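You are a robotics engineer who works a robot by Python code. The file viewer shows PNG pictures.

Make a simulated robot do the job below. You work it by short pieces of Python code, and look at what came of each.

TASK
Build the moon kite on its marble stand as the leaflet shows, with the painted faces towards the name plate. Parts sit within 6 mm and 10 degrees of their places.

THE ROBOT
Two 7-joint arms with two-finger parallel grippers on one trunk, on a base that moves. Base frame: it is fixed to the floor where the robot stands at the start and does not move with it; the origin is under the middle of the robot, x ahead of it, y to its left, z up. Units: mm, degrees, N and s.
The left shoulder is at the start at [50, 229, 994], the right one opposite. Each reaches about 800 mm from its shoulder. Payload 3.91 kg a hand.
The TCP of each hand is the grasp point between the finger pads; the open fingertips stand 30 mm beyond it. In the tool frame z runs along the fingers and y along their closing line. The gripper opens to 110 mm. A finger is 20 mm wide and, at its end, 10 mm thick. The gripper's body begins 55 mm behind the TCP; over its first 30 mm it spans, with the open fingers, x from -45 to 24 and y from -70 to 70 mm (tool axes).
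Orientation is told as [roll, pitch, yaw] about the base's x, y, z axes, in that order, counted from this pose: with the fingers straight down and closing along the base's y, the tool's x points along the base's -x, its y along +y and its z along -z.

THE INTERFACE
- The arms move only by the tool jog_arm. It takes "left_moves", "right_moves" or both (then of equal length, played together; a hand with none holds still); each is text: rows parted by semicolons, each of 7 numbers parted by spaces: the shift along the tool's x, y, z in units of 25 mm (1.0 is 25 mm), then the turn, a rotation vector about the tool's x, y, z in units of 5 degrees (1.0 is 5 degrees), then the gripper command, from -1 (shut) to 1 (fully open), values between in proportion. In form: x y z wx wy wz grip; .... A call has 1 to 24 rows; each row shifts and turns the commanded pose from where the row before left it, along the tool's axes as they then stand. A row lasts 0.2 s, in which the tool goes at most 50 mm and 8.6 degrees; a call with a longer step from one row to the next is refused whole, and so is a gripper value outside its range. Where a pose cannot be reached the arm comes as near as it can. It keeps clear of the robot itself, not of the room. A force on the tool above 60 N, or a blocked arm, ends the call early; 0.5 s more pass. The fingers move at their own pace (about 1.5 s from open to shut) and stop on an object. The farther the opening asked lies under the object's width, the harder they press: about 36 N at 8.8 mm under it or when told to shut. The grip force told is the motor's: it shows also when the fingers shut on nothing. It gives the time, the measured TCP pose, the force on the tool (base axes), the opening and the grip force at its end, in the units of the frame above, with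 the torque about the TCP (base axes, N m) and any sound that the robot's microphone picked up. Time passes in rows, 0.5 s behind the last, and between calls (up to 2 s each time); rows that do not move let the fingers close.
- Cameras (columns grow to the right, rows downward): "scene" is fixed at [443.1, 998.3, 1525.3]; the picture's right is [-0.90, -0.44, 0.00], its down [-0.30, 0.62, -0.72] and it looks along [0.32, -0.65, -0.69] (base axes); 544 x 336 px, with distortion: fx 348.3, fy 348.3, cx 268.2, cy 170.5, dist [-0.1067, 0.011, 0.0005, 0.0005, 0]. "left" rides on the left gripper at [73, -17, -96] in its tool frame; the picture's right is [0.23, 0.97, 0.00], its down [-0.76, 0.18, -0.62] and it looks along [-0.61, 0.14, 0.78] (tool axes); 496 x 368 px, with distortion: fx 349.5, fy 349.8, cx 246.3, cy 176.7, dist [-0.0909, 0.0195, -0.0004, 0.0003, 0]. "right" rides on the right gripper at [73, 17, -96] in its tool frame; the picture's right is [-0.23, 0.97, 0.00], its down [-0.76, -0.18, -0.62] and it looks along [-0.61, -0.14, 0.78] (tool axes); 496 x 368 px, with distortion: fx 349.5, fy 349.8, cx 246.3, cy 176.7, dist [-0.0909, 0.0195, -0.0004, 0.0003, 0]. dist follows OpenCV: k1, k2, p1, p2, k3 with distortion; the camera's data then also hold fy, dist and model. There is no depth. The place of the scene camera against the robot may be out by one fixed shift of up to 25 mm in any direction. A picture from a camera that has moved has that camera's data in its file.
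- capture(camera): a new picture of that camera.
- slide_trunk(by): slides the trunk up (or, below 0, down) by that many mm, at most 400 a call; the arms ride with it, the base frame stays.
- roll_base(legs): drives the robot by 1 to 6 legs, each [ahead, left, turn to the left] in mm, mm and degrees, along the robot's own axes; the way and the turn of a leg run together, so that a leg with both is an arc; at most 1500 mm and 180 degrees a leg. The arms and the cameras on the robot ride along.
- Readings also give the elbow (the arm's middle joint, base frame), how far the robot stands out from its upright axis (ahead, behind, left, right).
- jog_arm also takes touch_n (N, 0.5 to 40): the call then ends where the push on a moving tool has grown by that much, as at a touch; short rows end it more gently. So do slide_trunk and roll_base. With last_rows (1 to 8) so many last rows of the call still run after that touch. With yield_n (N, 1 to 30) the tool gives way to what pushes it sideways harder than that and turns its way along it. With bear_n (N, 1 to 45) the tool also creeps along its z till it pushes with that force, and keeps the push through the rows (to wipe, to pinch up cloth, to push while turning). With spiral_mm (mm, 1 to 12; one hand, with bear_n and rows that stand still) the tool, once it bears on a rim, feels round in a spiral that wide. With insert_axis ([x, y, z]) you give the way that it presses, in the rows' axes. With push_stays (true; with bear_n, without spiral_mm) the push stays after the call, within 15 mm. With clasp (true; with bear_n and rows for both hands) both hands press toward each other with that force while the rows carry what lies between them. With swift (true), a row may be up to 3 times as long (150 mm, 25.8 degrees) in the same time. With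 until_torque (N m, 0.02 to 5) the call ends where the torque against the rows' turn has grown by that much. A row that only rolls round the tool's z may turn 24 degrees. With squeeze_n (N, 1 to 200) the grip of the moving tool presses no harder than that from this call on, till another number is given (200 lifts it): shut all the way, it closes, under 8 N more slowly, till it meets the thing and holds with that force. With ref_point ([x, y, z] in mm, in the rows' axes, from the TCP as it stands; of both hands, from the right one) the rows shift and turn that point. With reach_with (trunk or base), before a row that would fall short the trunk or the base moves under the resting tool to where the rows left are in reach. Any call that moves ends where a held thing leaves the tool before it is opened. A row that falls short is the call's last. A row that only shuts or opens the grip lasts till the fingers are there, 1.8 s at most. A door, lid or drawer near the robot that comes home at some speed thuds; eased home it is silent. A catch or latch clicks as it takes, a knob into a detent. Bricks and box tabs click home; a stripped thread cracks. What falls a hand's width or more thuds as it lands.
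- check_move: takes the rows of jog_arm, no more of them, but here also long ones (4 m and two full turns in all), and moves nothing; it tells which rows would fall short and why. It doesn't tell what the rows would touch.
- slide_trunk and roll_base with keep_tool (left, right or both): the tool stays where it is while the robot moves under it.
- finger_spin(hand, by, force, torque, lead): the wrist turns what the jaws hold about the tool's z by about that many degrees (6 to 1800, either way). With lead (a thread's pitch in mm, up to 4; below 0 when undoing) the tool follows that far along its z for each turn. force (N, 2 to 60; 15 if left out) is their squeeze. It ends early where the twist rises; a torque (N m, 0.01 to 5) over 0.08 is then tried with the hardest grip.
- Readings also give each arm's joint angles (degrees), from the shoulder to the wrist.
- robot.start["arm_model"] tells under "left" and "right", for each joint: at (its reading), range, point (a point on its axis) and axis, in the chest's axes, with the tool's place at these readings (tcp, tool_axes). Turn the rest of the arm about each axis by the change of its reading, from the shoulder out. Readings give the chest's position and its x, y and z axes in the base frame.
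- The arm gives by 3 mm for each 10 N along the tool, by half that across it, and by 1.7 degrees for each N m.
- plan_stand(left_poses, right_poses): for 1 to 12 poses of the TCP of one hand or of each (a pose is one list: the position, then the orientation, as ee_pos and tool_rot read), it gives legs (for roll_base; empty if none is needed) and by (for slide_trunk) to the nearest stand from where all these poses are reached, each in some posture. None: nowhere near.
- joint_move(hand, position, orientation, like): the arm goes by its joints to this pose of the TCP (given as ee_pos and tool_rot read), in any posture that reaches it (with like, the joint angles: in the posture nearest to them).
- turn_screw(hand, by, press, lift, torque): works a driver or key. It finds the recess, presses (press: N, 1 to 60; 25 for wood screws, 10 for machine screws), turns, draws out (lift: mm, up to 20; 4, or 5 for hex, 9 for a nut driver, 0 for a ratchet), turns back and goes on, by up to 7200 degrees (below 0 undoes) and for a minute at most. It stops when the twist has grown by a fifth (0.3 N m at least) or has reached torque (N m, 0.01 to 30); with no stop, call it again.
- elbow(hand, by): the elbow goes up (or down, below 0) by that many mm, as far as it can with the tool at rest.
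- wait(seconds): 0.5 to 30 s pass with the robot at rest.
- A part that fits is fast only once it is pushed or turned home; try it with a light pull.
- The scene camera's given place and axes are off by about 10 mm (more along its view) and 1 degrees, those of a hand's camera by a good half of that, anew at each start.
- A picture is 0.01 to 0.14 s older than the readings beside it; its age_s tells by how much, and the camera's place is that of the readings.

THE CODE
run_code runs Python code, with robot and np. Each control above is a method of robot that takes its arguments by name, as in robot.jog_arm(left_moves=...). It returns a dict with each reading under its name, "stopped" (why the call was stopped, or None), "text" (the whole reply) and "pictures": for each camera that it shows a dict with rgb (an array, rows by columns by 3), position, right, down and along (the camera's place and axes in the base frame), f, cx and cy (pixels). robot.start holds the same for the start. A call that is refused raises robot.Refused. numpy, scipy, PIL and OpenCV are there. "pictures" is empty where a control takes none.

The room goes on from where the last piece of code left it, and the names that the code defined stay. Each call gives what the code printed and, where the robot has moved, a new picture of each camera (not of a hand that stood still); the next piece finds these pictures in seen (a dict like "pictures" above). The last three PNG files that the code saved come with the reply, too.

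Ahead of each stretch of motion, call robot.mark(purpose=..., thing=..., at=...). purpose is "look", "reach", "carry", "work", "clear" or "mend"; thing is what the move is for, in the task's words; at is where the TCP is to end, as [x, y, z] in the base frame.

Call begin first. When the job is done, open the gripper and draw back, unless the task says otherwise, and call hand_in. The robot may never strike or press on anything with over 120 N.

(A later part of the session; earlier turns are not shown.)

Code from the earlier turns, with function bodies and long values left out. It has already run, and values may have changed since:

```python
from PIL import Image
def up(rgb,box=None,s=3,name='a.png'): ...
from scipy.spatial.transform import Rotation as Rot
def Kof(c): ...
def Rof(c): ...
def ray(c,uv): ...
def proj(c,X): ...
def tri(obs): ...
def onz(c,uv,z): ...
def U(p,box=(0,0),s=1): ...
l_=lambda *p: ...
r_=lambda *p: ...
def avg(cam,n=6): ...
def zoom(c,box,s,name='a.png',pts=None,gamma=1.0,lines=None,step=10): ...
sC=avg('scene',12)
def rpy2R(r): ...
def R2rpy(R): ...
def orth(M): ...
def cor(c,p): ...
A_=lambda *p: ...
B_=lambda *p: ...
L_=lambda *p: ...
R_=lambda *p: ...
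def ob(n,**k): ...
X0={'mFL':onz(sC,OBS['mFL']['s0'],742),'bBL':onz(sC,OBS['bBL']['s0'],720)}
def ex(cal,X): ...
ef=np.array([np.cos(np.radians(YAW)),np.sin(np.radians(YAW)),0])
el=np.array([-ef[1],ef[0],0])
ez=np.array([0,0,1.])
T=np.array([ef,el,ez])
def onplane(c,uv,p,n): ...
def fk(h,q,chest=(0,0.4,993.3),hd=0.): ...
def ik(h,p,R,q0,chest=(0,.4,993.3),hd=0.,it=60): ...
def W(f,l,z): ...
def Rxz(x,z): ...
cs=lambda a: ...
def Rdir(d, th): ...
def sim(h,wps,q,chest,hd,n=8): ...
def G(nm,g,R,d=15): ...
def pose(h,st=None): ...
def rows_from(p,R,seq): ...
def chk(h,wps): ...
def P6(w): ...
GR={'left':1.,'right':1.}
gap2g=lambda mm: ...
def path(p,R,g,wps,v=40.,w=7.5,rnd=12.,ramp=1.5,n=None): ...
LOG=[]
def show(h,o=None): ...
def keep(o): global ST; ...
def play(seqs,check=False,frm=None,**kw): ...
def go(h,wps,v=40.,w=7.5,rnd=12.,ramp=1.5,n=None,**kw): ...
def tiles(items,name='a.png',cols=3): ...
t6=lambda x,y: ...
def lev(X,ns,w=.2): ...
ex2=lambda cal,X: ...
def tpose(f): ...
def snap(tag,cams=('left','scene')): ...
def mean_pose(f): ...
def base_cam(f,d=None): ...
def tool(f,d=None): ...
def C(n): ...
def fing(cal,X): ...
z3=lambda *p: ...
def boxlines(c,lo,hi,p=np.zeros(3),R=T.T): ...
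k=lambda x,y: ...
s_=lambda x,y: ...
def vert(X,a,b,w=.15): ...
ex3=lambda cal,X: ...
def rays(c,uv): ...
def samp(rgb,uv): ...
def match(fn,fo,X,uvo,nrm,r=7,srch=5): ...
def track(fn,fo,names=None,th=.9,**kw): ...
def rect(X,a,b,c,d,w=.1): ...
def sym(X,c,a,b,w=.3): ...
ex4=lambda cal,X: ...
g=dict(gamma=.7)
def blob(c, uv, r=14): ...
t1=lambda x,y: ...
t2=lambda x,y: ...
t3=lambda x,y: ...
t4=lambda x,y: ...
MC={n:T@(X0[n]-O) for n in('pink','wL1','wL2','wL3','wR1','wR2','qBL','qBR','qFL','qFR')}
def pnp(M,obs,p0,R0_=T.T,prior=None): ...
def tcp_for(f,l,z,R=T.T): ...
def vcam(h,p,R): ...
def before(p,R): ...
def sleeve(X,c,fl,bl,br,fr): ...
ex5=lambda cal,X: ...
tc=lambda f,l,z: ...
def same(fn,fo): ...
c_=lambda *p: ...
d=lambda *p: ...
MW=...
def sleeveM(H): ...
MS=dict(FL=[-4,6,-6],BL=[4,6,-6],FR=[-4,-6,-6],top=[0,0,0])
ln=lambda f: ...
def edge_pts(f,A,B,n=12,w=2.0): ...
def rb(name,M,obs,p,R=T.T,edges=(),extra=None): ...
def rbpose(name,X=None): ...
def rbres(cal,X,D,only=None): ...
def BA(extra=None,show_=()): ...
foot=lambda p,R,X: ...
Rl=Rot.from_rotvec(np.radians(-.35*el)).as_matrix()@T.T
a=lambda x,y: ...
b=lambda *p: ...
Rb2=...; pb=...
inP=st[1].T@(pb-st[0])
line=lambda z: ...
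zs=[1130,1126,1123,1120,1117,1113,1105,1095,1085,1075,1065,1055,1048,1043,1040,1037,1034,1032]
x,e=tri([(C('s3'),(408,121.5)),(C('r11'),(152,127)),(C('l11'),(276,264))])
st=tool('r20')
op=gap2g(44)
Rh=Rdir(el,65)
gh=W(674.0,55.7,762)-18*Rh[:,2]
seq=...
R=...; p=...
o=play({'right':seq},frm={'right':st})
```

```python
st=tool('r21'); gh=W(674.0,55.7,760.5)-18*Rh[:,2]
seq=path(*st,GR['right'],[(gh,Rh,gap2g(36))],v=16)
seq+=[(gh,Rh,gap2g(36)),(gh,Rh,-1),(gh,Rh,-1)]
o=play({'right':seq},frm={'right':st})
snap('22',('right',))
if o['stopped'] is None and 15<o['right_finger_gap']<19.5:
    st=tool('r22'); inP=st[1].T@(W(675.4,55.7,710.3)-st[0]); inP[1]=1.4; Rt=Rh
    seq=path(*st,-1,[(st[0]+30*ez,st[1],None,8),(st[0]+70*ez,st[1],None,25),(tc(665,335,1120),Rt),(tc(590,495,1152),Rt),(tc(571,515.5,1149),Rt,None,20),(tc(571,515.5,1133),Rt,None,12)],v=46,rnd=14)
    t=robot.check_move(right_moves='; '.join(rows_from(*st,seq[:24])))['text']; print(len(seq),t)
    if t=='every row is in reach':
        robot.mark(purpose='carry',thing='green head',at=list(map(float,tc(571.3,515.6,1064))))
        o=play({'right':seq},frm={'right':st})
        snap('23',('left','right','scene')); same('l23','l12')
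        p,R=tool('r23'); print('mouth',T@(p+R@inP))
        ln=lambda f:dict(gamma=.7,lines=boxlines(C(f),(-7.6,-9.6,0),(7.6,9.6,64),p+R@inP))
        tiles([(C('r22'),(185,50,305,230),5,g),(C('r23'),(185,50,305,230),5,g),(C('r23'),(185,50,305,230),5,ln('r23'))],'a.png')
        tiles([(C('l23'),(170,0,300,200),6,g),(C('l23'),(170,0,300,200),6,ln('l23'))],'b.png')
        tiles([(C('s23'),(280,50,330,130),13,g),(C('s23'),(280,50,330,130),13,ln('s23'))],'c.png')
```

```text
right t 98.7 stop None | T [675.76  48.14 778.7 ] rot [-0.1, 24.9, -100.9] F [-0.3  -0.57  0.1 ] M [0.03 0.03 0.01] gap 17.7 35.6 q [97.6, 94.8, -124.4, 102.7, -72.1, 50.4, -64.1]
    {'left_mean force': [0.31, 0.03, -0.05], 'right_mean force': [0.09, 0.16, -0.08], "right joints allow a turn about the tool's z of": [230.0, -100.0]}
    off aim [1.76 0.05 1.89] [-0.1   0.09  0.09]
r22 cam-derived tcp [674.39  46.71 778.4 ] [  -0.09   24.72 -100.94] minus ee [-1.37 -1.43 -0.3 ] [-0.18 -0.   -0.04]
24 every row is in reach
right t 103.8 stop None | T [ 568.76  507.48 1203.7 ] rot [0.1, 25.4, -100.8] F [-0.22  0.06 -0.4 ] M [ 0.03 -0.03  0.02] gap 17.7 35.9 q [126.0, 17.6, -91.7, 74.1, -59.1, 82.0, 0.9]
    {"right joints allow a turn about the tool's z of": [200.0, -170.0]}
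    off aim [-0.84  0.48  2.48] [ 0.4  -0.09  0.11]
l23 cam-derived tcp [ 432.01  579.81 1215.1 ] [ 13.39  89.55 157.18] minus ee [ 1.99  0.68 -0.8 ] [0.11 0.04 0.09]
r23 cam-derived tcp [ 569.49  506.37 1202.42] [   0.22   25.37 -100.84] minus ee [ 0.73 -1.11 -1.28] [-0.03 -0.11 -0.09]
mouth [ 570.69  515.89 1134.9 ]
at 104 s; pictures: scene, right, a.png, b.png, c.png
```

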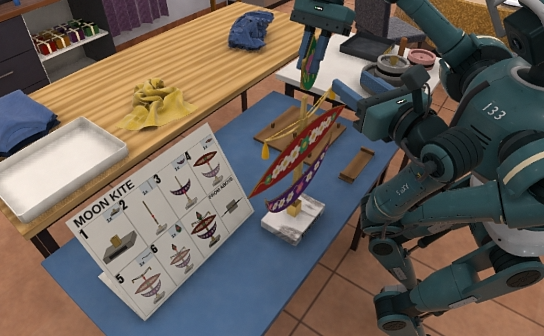

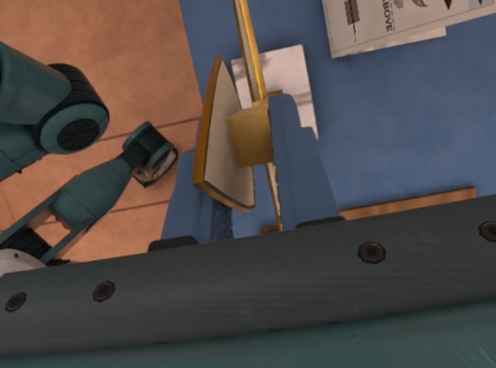

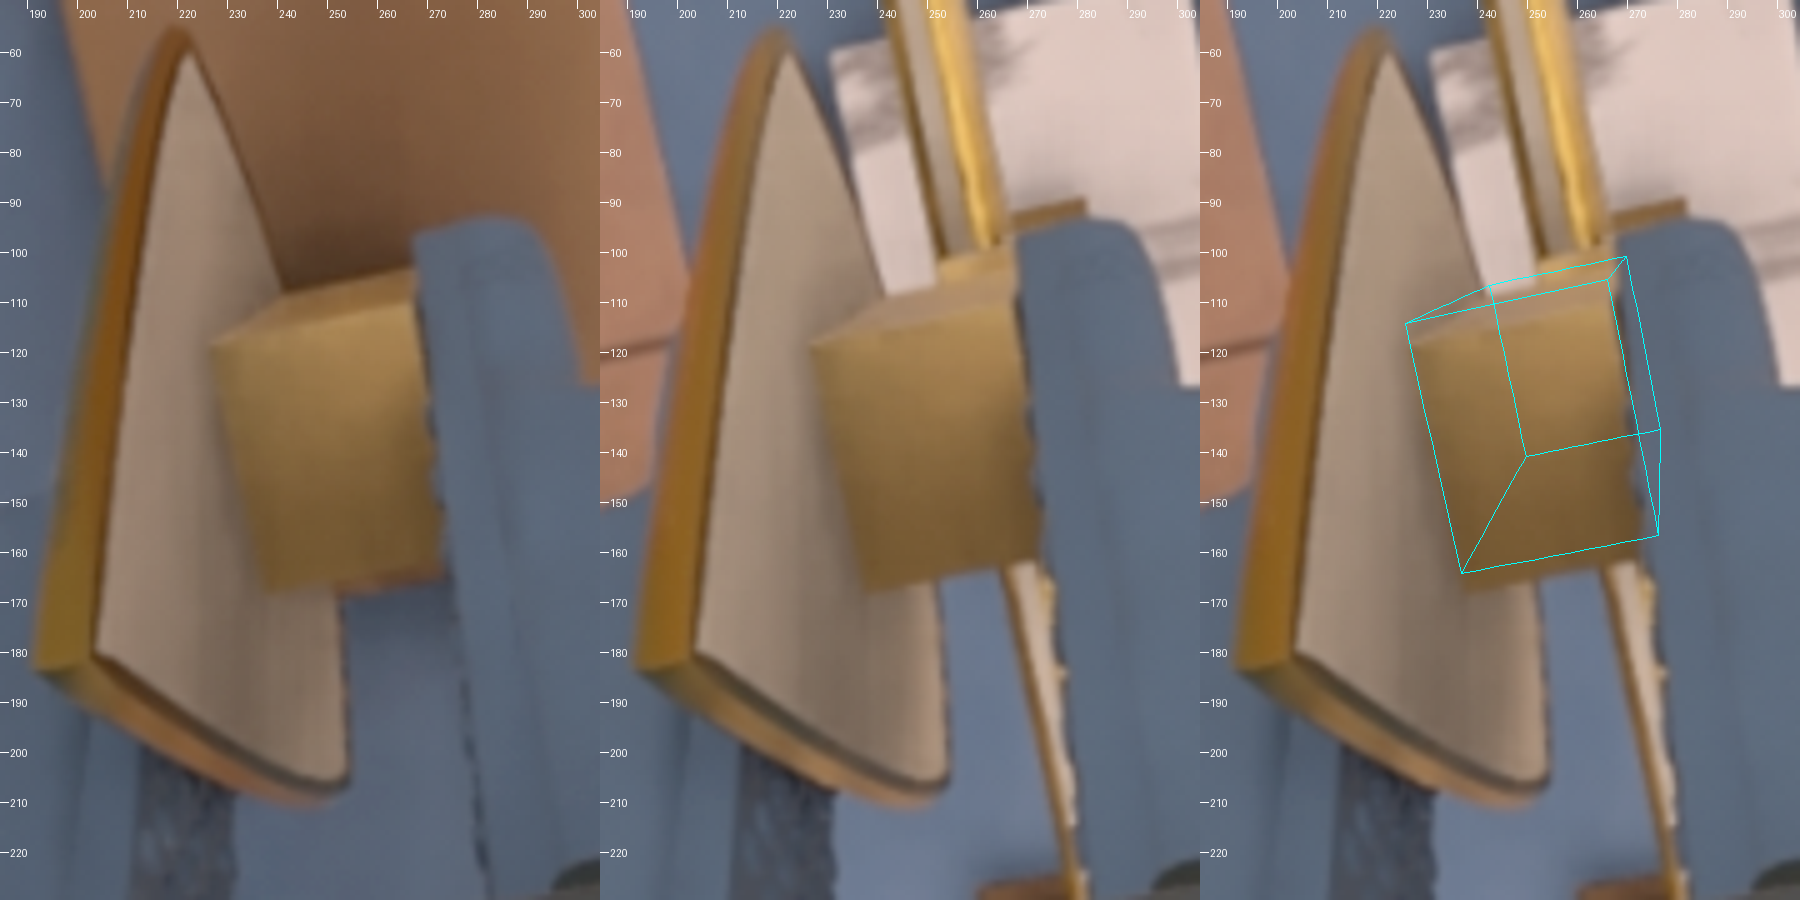

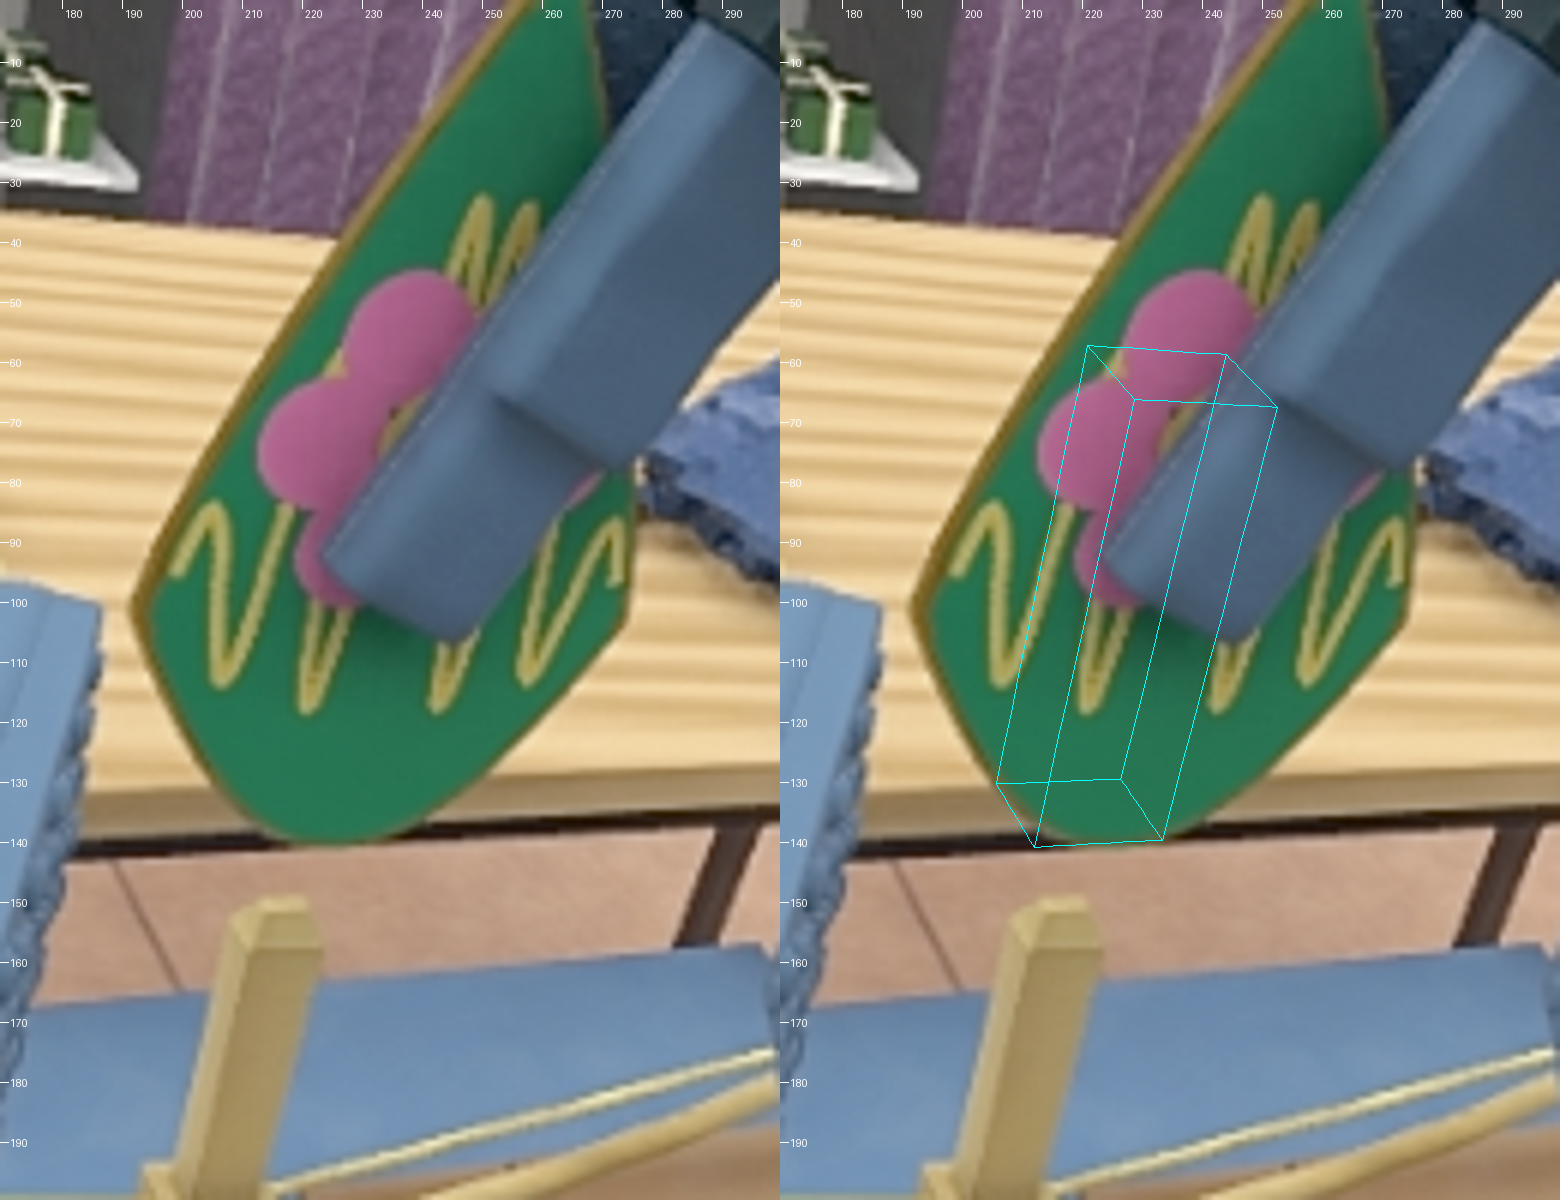

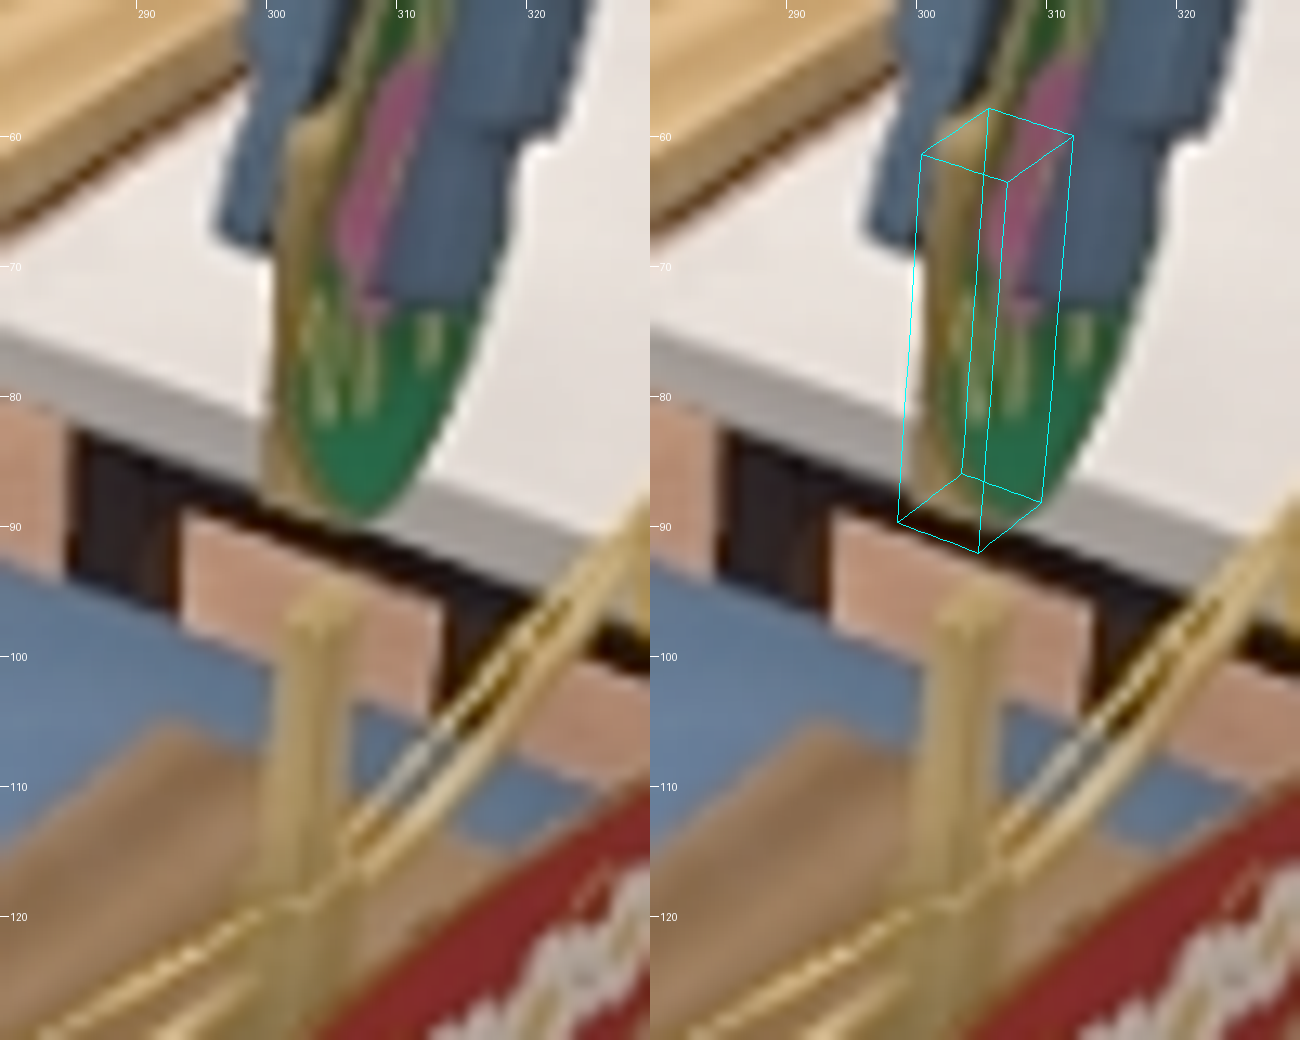

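```python
a=lambda x,y:U((x%600,y),(185,50),5); b=lambda *p:U(p,(170,0),6); d2=lambda *p:U(p,(150,130),7)
MH=sleeveM(64); MH.update(sL=[-10.4,34.4,38.6],sR=[-10.4,-34.4,38.6])
ph,Rh2=pnp(MH,[('r23','tFL',a(209,343),.6),('r23','tFR',a(266,595),.6),('r23','bFL',a(287,294),.6),('l23','sL',b(151,612),1),('l23','sR',b(629,620),1),('s23','bBL',U((259,498),(280,50),13),.5)],W(570.6,514.5,1135),prior=[5,5,2,.5,.3,.3])
ps,_=pnp(MS,[('l23','FL',b(250,953),.4),('l23','FR',b(324,948),.4)],W(571.3,515.5,1120.05),prior=[2,2,.1,.1,.1,.1])
print('bow sleeve by right cam',T@onz(C('r23'),a(936,260),1063.5)-[-7.6,9.6,0],'by left cam',T@onz(C('l21'),d2(338,528),1063.5)-[-7.6,9.6,0],T@tri([(C('r23'),a(936,260)),(C('l21'),d2(338,528))])[0]-[-7.6,9.6,0])
```

```text
origin [ 570.35  514.68 1134.53] rot [0.38 0.15 0.03] sd [0.24 0.27 0.47 0.26 0.22 0.28] 
 res [-0.2   0.73 -0.63 -0.39  0.8   0.93 -1.77 -1.21  0.18 -1.67 -0.86  3.72 -0.05  0.04 -0.23  0.76  0.5   0.11]
origin [ 570.09  515.13 1120.05] rot [0. 0. 0.] sd [0.39 0.3  0.1  0.1  0.1  0.1 ] 
 res [-0.53  0.13  0.5  -0.3  -0.61 -0.18 -0.04  0.02  0.    0.  ]
bow sleeve by right cam [ 570.74  516.55 1063.5 ] by left cam [ 568.98  516.8  1063.5 ] [ 570.51  516.29 1061.95]
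at 104 s; pictures: none, as the robot has not moved
```

```python
st=tool('r23'); inP=st[1].T@(ph-st[0]); inR=st[1].T@Rh2
Rl=Rot.from_rotvec(np.radians(-.55*el)).as_matrix()@T.T
line=lambda z:(np.interp(z,[775,1120],[574.8,570.3]),np.interp(z,[775,1120],[516.1,515.8]),z)
zs=[1131,1127,1123,1120,1117,1113,1105,1095,1085,1076,1070,1066,1063,1060,1057,1055]
seq=[(*tcp_for(*line(z),Rl),-1) for z in zs]
o=play({'right':seq},frm={'right':st},touch_n=7)
snap('24',('left','right','scene')); same('l24','l12')
p,R=tool('r24'); print('mouth',T@(p+R@inP))
zoom(C('l24'),(130,40,330,280),5,'a.png',gamma=.8,step=20)
zoom(C('s24'),(260,65,345,150),12,'b.png',gamma=.8)
```

```text
right t 108.4 stop stopped in row 16 (right hand): the force on the tool changed by as much as was asked; the commanded pose now lies on the row's line, as far along as the tool got | T [ 567.54  507.44 1128.4 ] rot [1.1, 25.1, -100.5] F [-0.19  0.47  1.4 ] M [-0.01 -0.03  0.02] gap 17.7 36.2 q [120.8, 21.3, -94.9, 85.8, -65.0, 73.5, 5.5]
    {"right joints allow a turn about the tool's z of": [200.0, -180.0], 'stopped in row 16 (right hand)': "the force on the tool changed by as much as was asked; the commanded pose now lies on the row's line, as far along as the tool got"}
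    off aim [-1.54 -1.12  4.84] [ 0.1  -0.15 -0.04]
l24 cam-derived tcp [ 431.94  579.69 1215.11] [ 13.57  89.56 157.35] minus ee [ 1.99  0.68 -0.79] [ 0.11 -0.06  0.08]
r24 cam-derived tcp [ 567.9   506.1  1129.17] [   0.9    25.09 -100.66] minus ee [ 0.35 -1.34  0.77] [-0.01  0.18 -0.07]
mouth [ 569.86  514.18 1060.24]
at 108 s; pictures: scene, right, a.png, b.png
```

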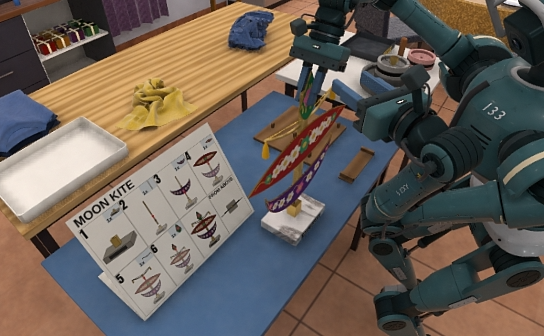

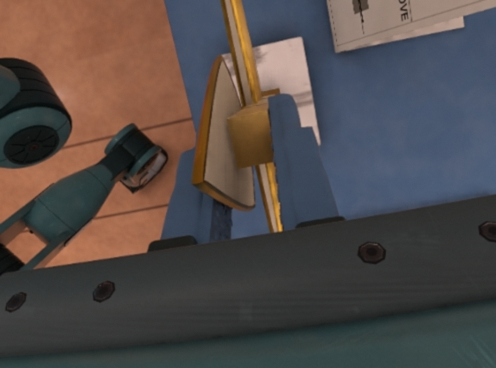

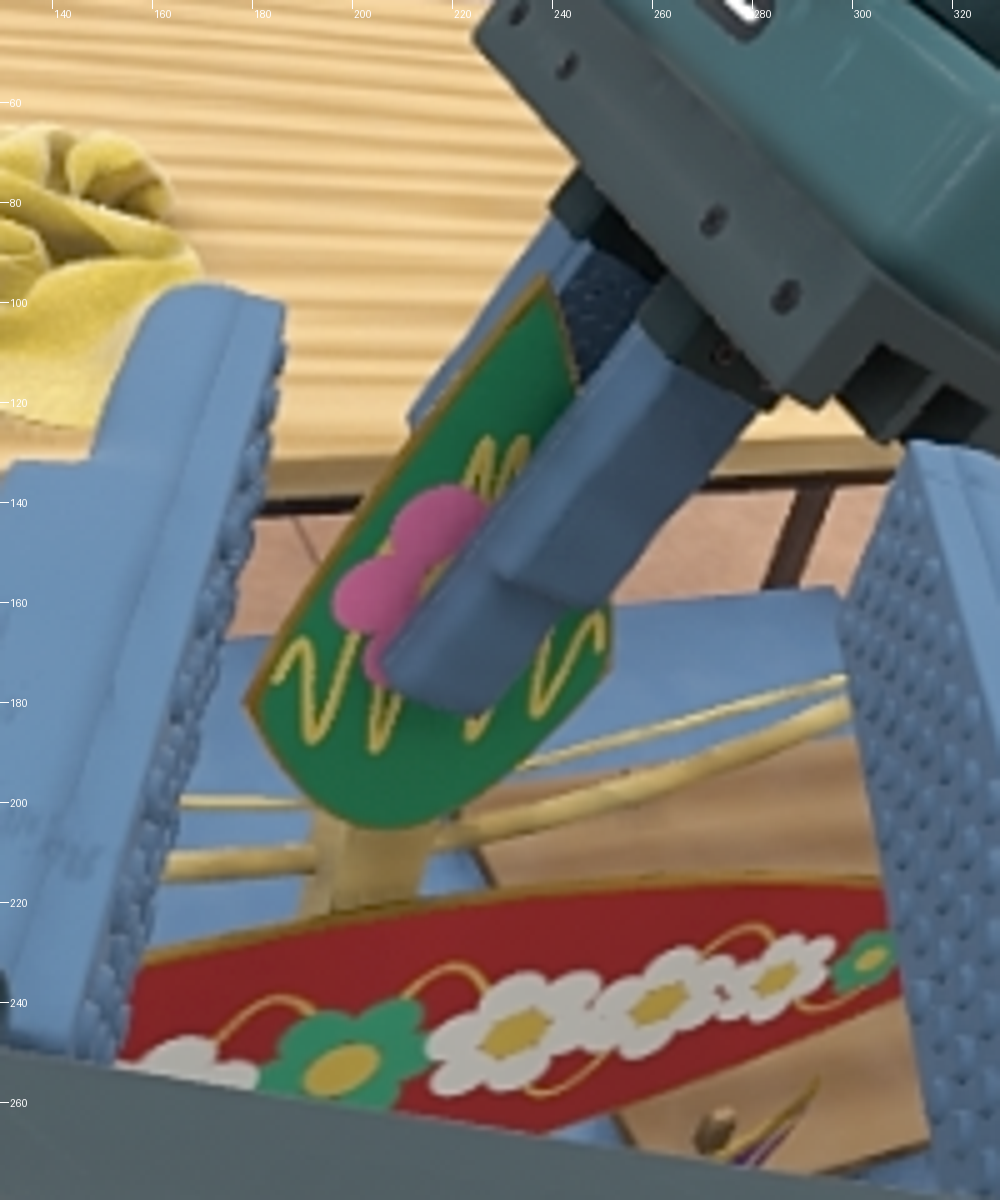

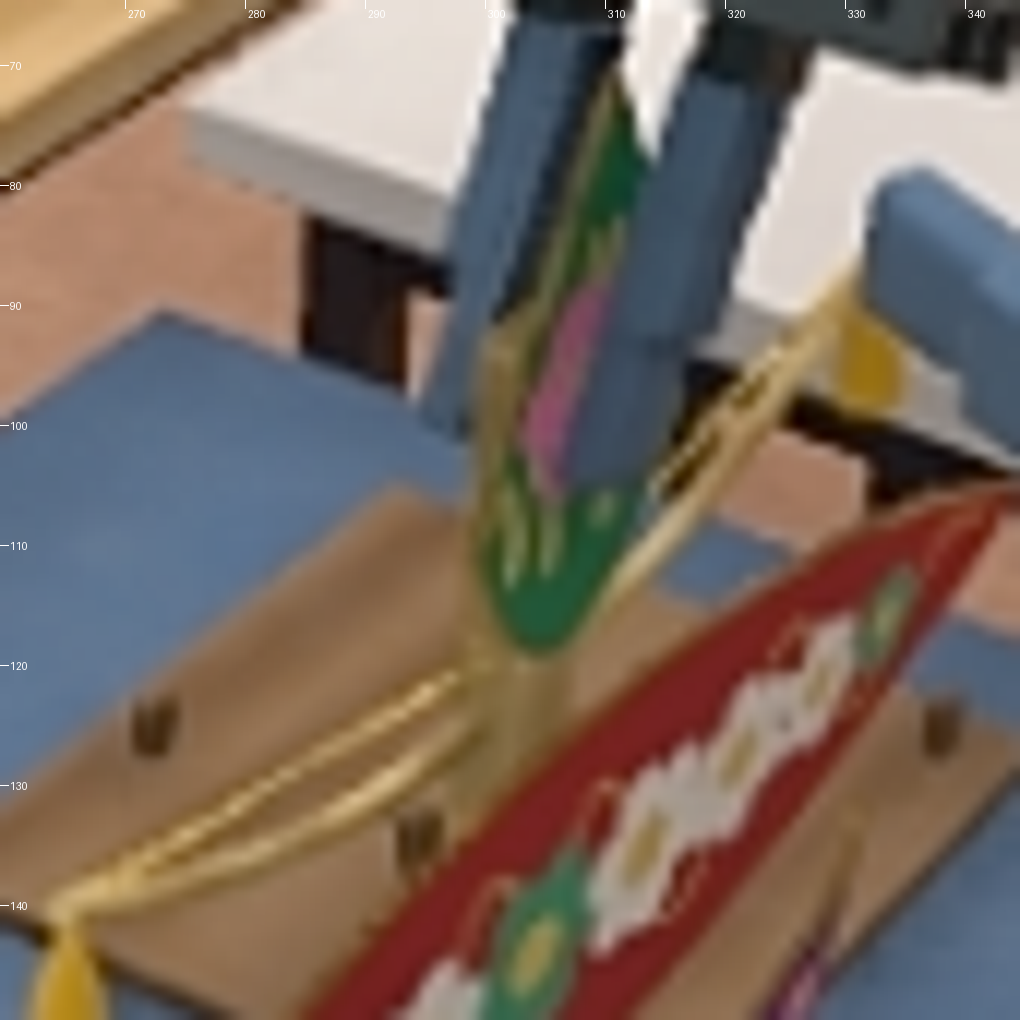

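```python
st=tool('r24'); op=gap2g(56)
end=W(560,330,1250)
robot.mark(purpose='clear',thing='green head',at=list(map(float,end)))
o=play({'right':[(*st,op)]},frm={'right':st})
seq=path(*st,op,[(st[0]-90*st[1][:,2],st[1],gap2g(80),30),(end,st[1],1)],v=40,rnd=15)
o=play({'right':seq},frm={'right':st})
snap('25',('left','right','scene')); same('l25','l12')
zoom(C('l25'),(130,70,330,280),5,'a.png',gamma=.8,step=20)
zoom(C('s25'),(225,55,385,255),6,'b.png',gamma=.8,pts=proj(C('s25'),[X0[n] for n in('mFL','mFR','mBL','bBL')]))
Image.fromarray(np.concatenate([sC['rgb'],C('s25')['rgb'],np.clip(np.abs(sC['rgb'].astype(int)-C('s25')['rgb'])*3,0,255).astype(np.uint8)],0)).resize((816,1512)).save('c.png')
print([ {k:v for k,v in l.items() if 'sound' in k.lower() or 'heard' in k.lower()} for l in LOG if any('sound' in k.lower() or 'heard' in k.lower() for k in l)])
```

```text
right t 109.4 stop None | T [ 566.92  508.04 1129.3 ] rot [1.1, 25.1, -100.5] F [0.01 1.02 0.4 ] M [-0.04  0.   -0.01] gap 55.6 0.1 q [120.8, 21.1, -94.9, 85.7, -65.0, 73.5, 5.5]
    {'left_mean force': [-0.19, 0.05, 0.05], 'right_mean force': [0.15, -0.1, 0.24], "right joints allow a turn about the tool's z of": [200.0, -180.0]}
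    off aim [-0.8   1.26  0.51] [ 0.   -0.09  0.04]
right t 111.7 stop None | T [ 561.9   330.76 1251.1 ] rot [0.9, 24.8, -100.5] F [0.06 0.22 0.6 ] M [-0.01 -0.03  0.  ] gap 107.5 0.1 q [134.4, 43.7, -86.1, 94.4, -53.1, 94.6, 1.8]
    {"right joints allow a turn about the tool's z of": [190.0, -180.0]}
    off aim [1.9  0.76 1.1 ] [-0.3   0.09  0.12]
l25 cam-derived tcp [ 432.11  579.82 1215.1 ] [ 12.93  89.55 156.72] minus ee [ 1.99  0.68 -0.9 ] [0.1  0.14 0.08]
r25 cam-derived tcp [ 560.79  329.93 1250.18] [   0.72   24.72 -100.67] minus ee [-1.11 -0.83 -0.92] [-0.08  0.16 -0.1 ]
[]
at 112 s; pictures: scene, right, a.png, b.png, c.png
```

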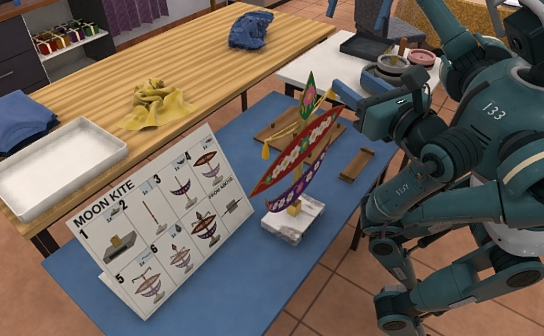

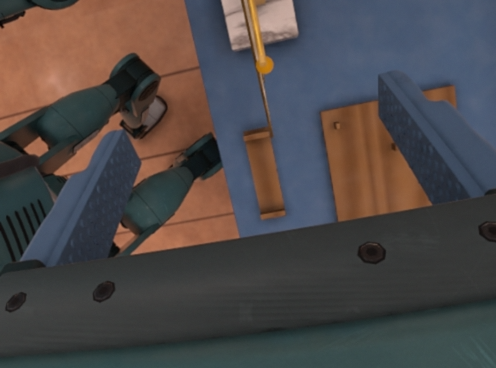

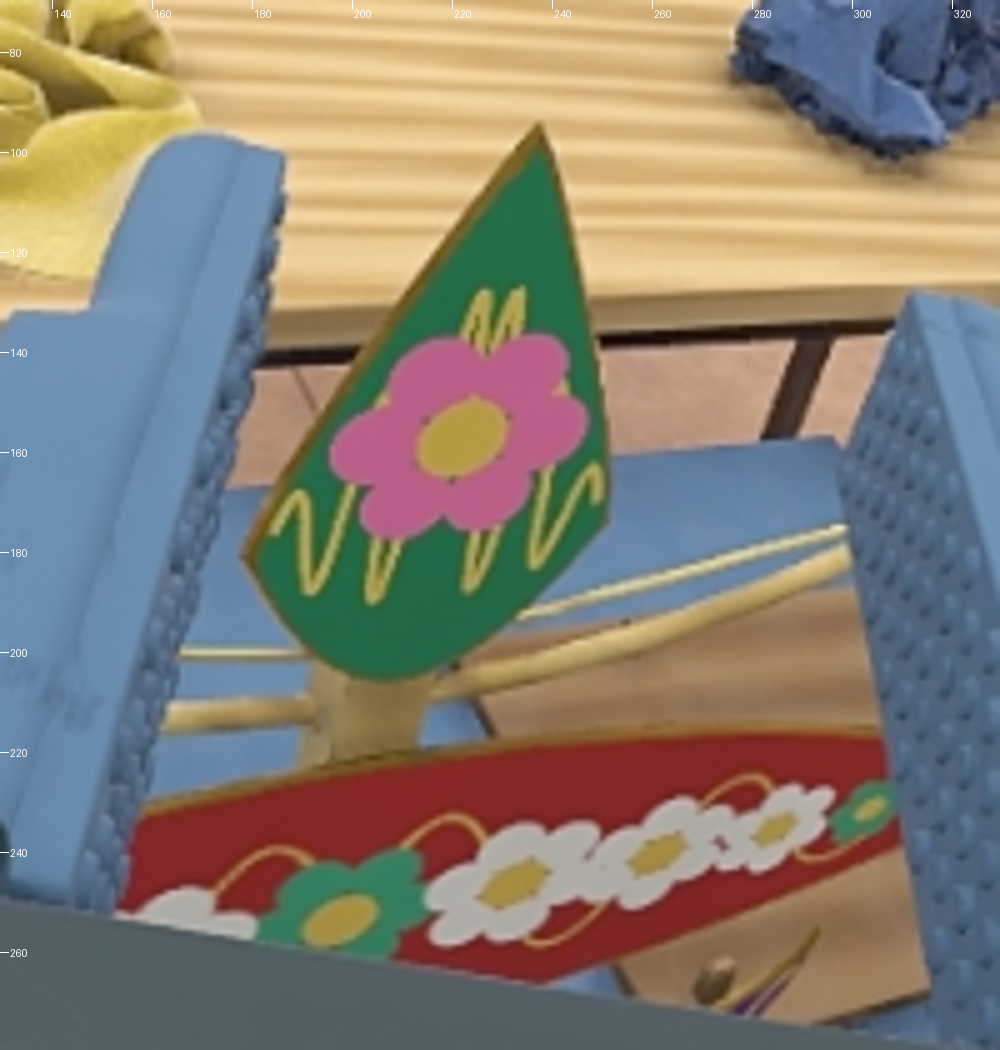

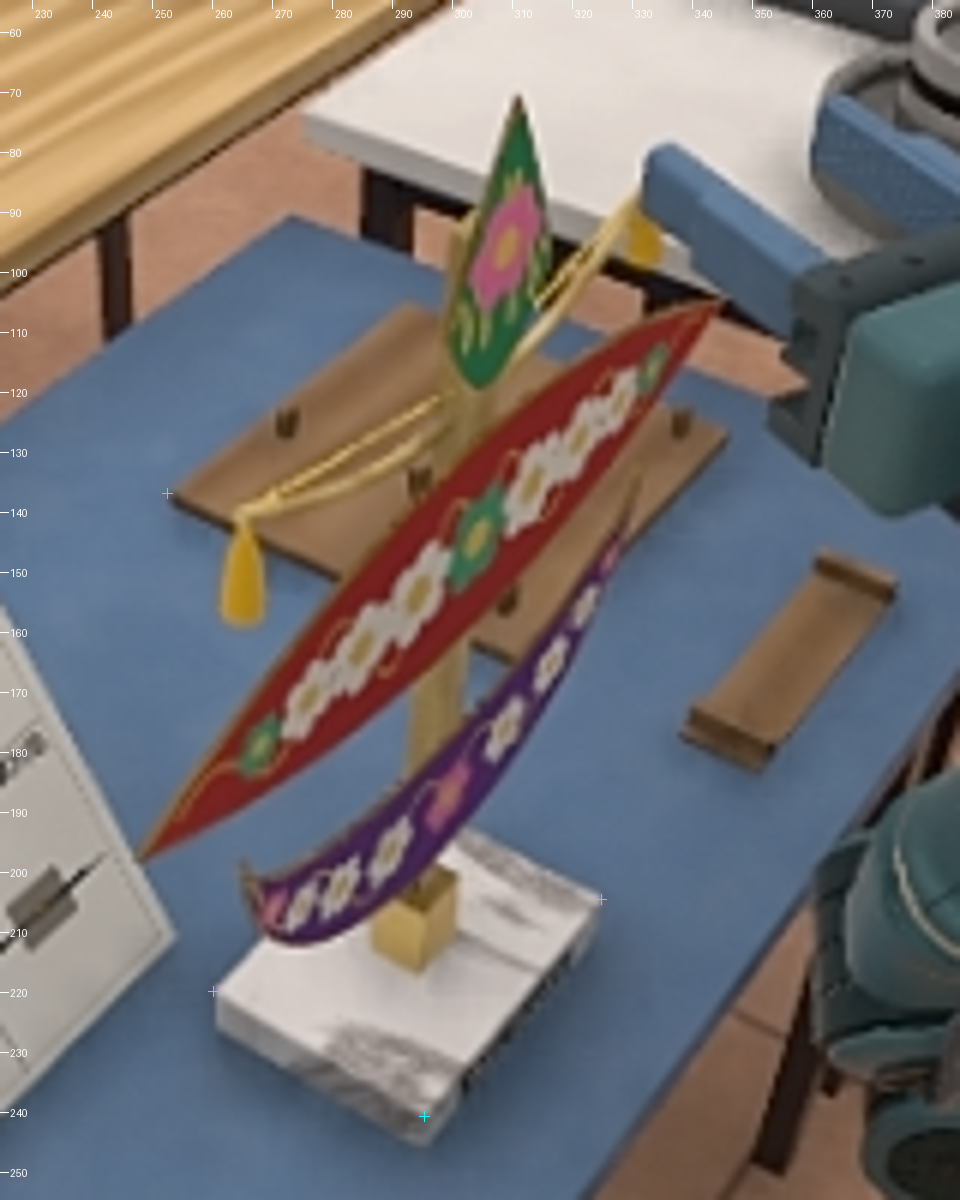

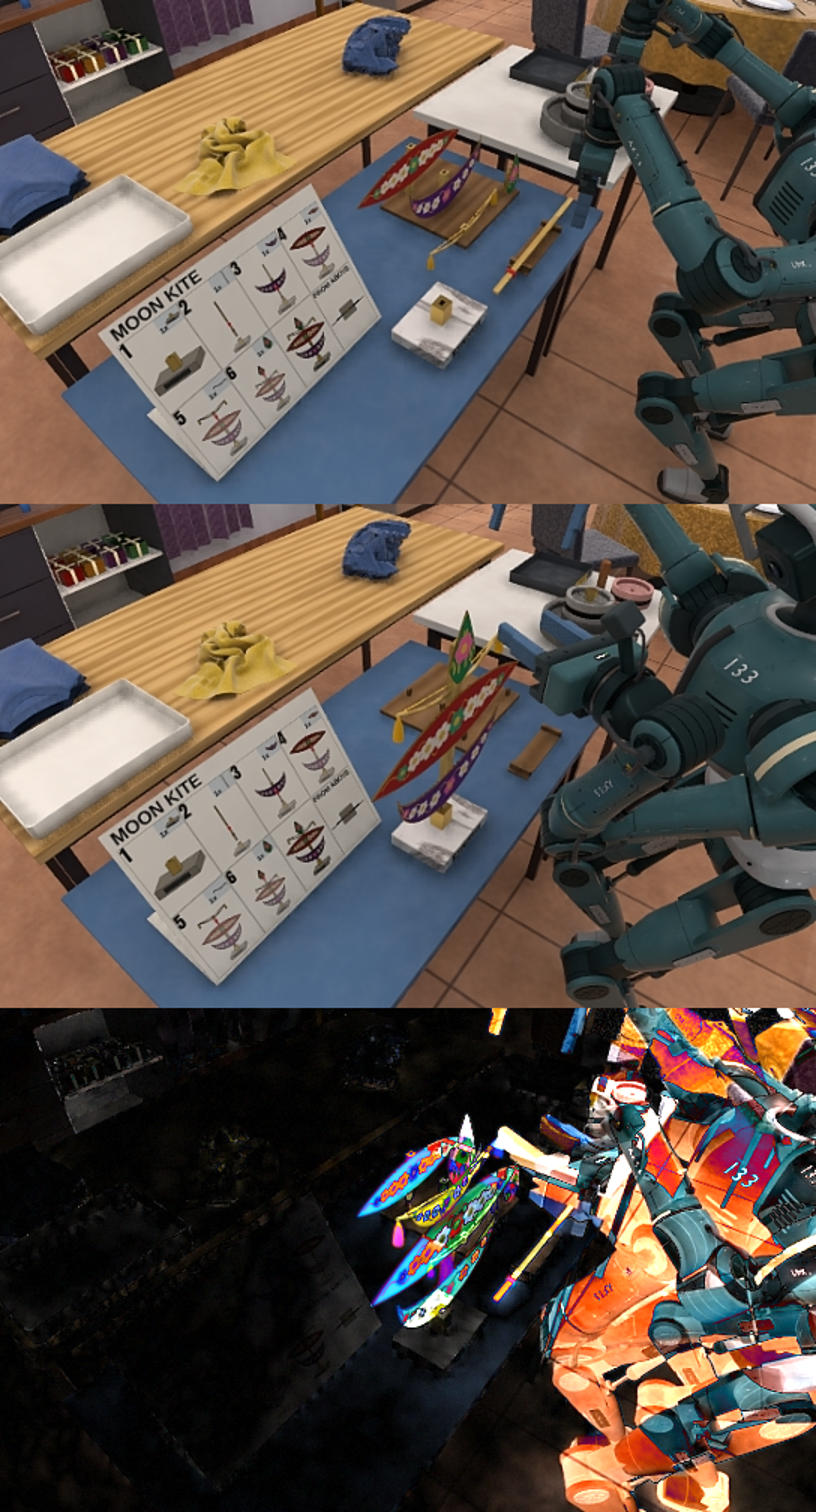

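```python
a=lambda *p:U(p,(130,70),5); b=lambda *p:U(p,(225,55),6)
cl,cs_=C('l25'),C('s25')
print('axis',T@(X0['hBL']+X0['hFL'])/2-[0,6.4,0])
print('wing'); pnp(MW,[('l25',n,blob(cl,a(*p),14),.5) for n,p in dict(gC=(340,921),gR1=(514,884),gR2=(658,854),gR3=(773,829),gR4=(870,809)).items()]+[('s25',n,blob(cs_,b(*p),4),.4) for n,p in dict(gC=(476,538),gL1=(417,594),gL2=(361,649),gL3=(309,699),gR1=(533,484)).items()],W(573,516,902))
MH.update(fl=[-10.4,0,60.7],tip=[-9,0,117.2])
print('head'); pnp(MH,[('l25','fl',a(462,437),.5),('l25','sL',a(254,562),1),('l25','sR',a(610,521),1),('l25','tip',a(539,122),1),('s25','fl',b(505,246),.4),('s25','tip',b(518,95),.6)],W(571,516,1062),prior=[9,9,9,2,2,3])
print('crescent'); pnp(MC,[('s25',n,b(*p),.4) for n,p in dict(pink=(448,794),wL1=(390,851),wL2=(339,890),wR1=(505,733),wR2=(550,666)).items()],W(574,516,802),prior=[3,3,1,1,1,3])
print('bow tip by right cam',T@onz(C('r25'),(259.5,70),1087))
print('bow sleeve px l21',d2(338,528),'tracking',match('l25','l21',W(563,515,1037),d2(378,640),ef,r=9),d2(378,640))
print('left fingertip',T@(tool('l25')[0]+30*tool('l25')[1][:,2]))
zoom(C('r25'),(200,0,330,150),7,'a.png',gamma=.7,lines=[proj(C('r25'),[W(574.8,l,1087) for l in(376,450)]),proj(C('r25'),[X0[n] for n in('mFL','mFR','mBR','mBL')])])
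```

```text
axis [574.88 516.08 775.03]
wing
origin [571.42 516.6  902.99] rot [ 0.64 -1.04  0.17] sd [78911.98   115.25 10858.41    75.78 51911.36   288.07] 
 res [-0.14 -0.69 -0.45 -0.18  0.71 -0.28 -0.26  0.11  0.23  0.14 -0.05  0.47  0.44  0.06 -0.08  0.22  0.3  -0.1   0.06  0.79]
head
origin [ 566.39  516.94 1061.5 ] rot [0.85 1.18 1.45] sd [1.39 1.1  0.88 0.73 0.9  1.34] 
 res [ 0.94 -0.83 -0.94 -0.61 -0.36 -0.52 -0.01  0.12  1.16  1.53 -0.75  1.49 -0.51  0.1  -0.06  0.43  0.59  0.48]
crescent
origin [572.51 515.95 801.88] rot [ 0.42 -0.22 -0.13] sd [1.04 1.1  0.95 0.55 0.94 0.48] 
 res [ 0.06  0.95 -0.28  0.37 -0.01 -0.33  0.1  -1.24 -0.    0.07 -0.5  -0.02 -0.12  0.42 -0.22 -0.04]
bow tip by right cam [ 566.4   370.49 1087.  ]
bow sleeve px l21 (197.85714285714286, 205.0) tracking (array([204.32, 221.05]), np.float64(0.9895475096574139)) (203.57142857142856, 221.0)
left fingertip [ 457.83  565.94 1215.32]
at 112 s; pictures: a.png
```

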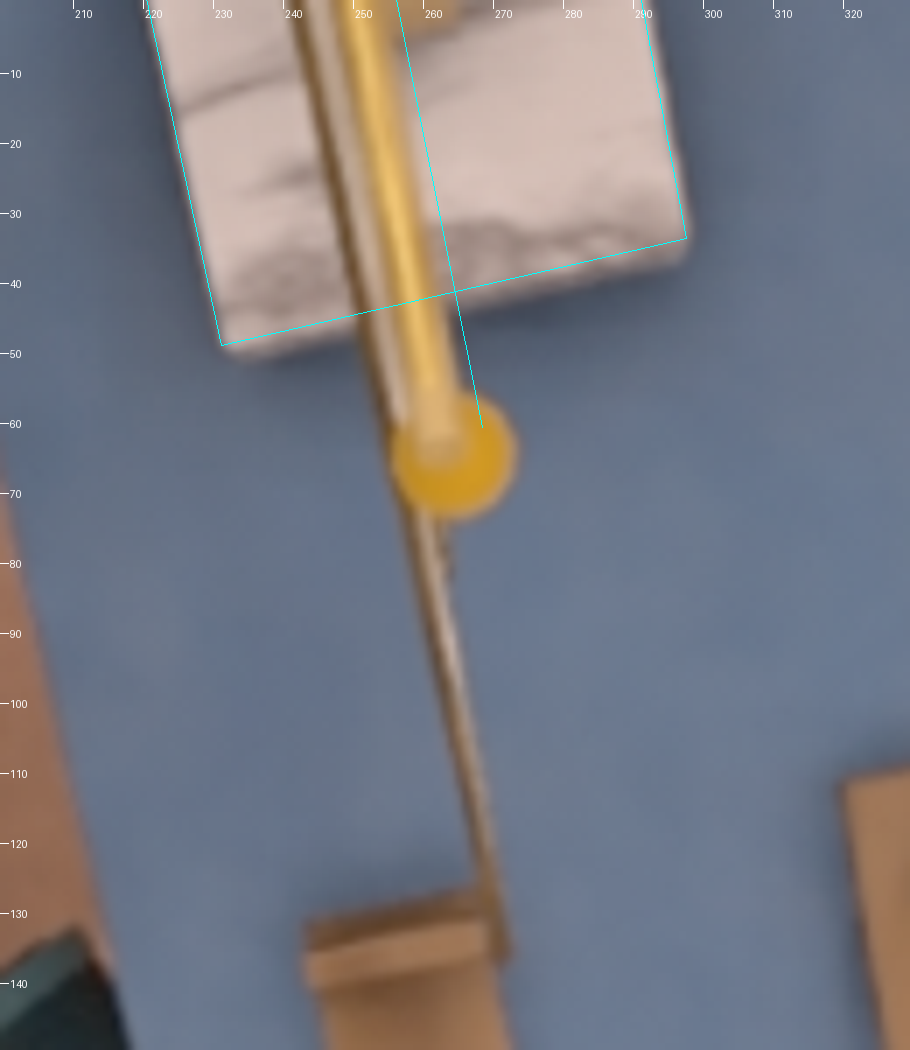

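```python
st=tool('r25')
pg=lambda f:W(f,515,1120)-18*Rh[:,2]
seq=path(*st,1,[(pg(600)-75*Rh[:,2],Rh),(pg(605),Rh,None,22)],v=40,rnd=15)
for p,R,_ in seq: print(T@(p+R@[0,-55,30]))
t=robot.check_move(right_moves='; '.join(rows_from(*st,seq+[(pg(626),Rh,1)])))['text']; print(t)
if t=='every row is in reach':
    robot.mark(purpose='mend',thing='leaning kite spine',at=list(map(float,pg(625))))
    o=play({'right':seq},frm={'right':st})
    snap('26',('left','right','scene')); same('l26','l12')
    c=C('r26')
    zoom(c,(40,20,300,260),5,'a.png',gamma=.7,lines=boxlines(c,(-7.6,-9.6,0),(7.6,9.6,64),W(574.9,516.1,1061.5))+[proj(c,[X0[n] for n in('mFL','mFR','mBR','mBL','mFL')])],step=20)
```

```text
[ 509.81  354.7  1218.99]
[ 519.14  390.16 1207.88]
[ 528.48  425.61 1196.77]
[ 537.78  460.97 1185.63]
[ 544.79  488.63 1172.17]
[ 546.73  499.31 1153.64]
[ 548.13  508.21 1134.56]
[ 549.53  517.11 1115.48]
[ 550.    520.07 1109.12]
every row is in reach
right t 114.0 stop None | T [ 604.09  508.61 1137.2 ] rot [0.2, 25.3, -101.0] F [ 0.7  -0.48  0.2 ] M [0.02 0.   0.03] gap 107.5 0.1 q [118.4, 20.7, -93.5, 77.5, -64.8, 76.7, -1.3]
    {"right joints allow a turn about the tool's z of": [200.0, -170.0]}
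    off aim [-0.91  1.21  0.89] [ 0.3  -0.18 -0.13]
l26 cam-derived tcp [ 432.    579.92 1215.11] [ 13.63  89.55 157.42] minus ee [ 2.    0.69 -0.79] [ 0.1   0.04 -0.  ]
r26 cam-derived tcp [ 605.48  508.37 1136.61] [   0.     25.07 -101.1 ] minus ee [ 1.39 -0.24 -0.59] [-0.23  0.18 -0.01]
at 114 s; pictures: scene, right, a.png
```

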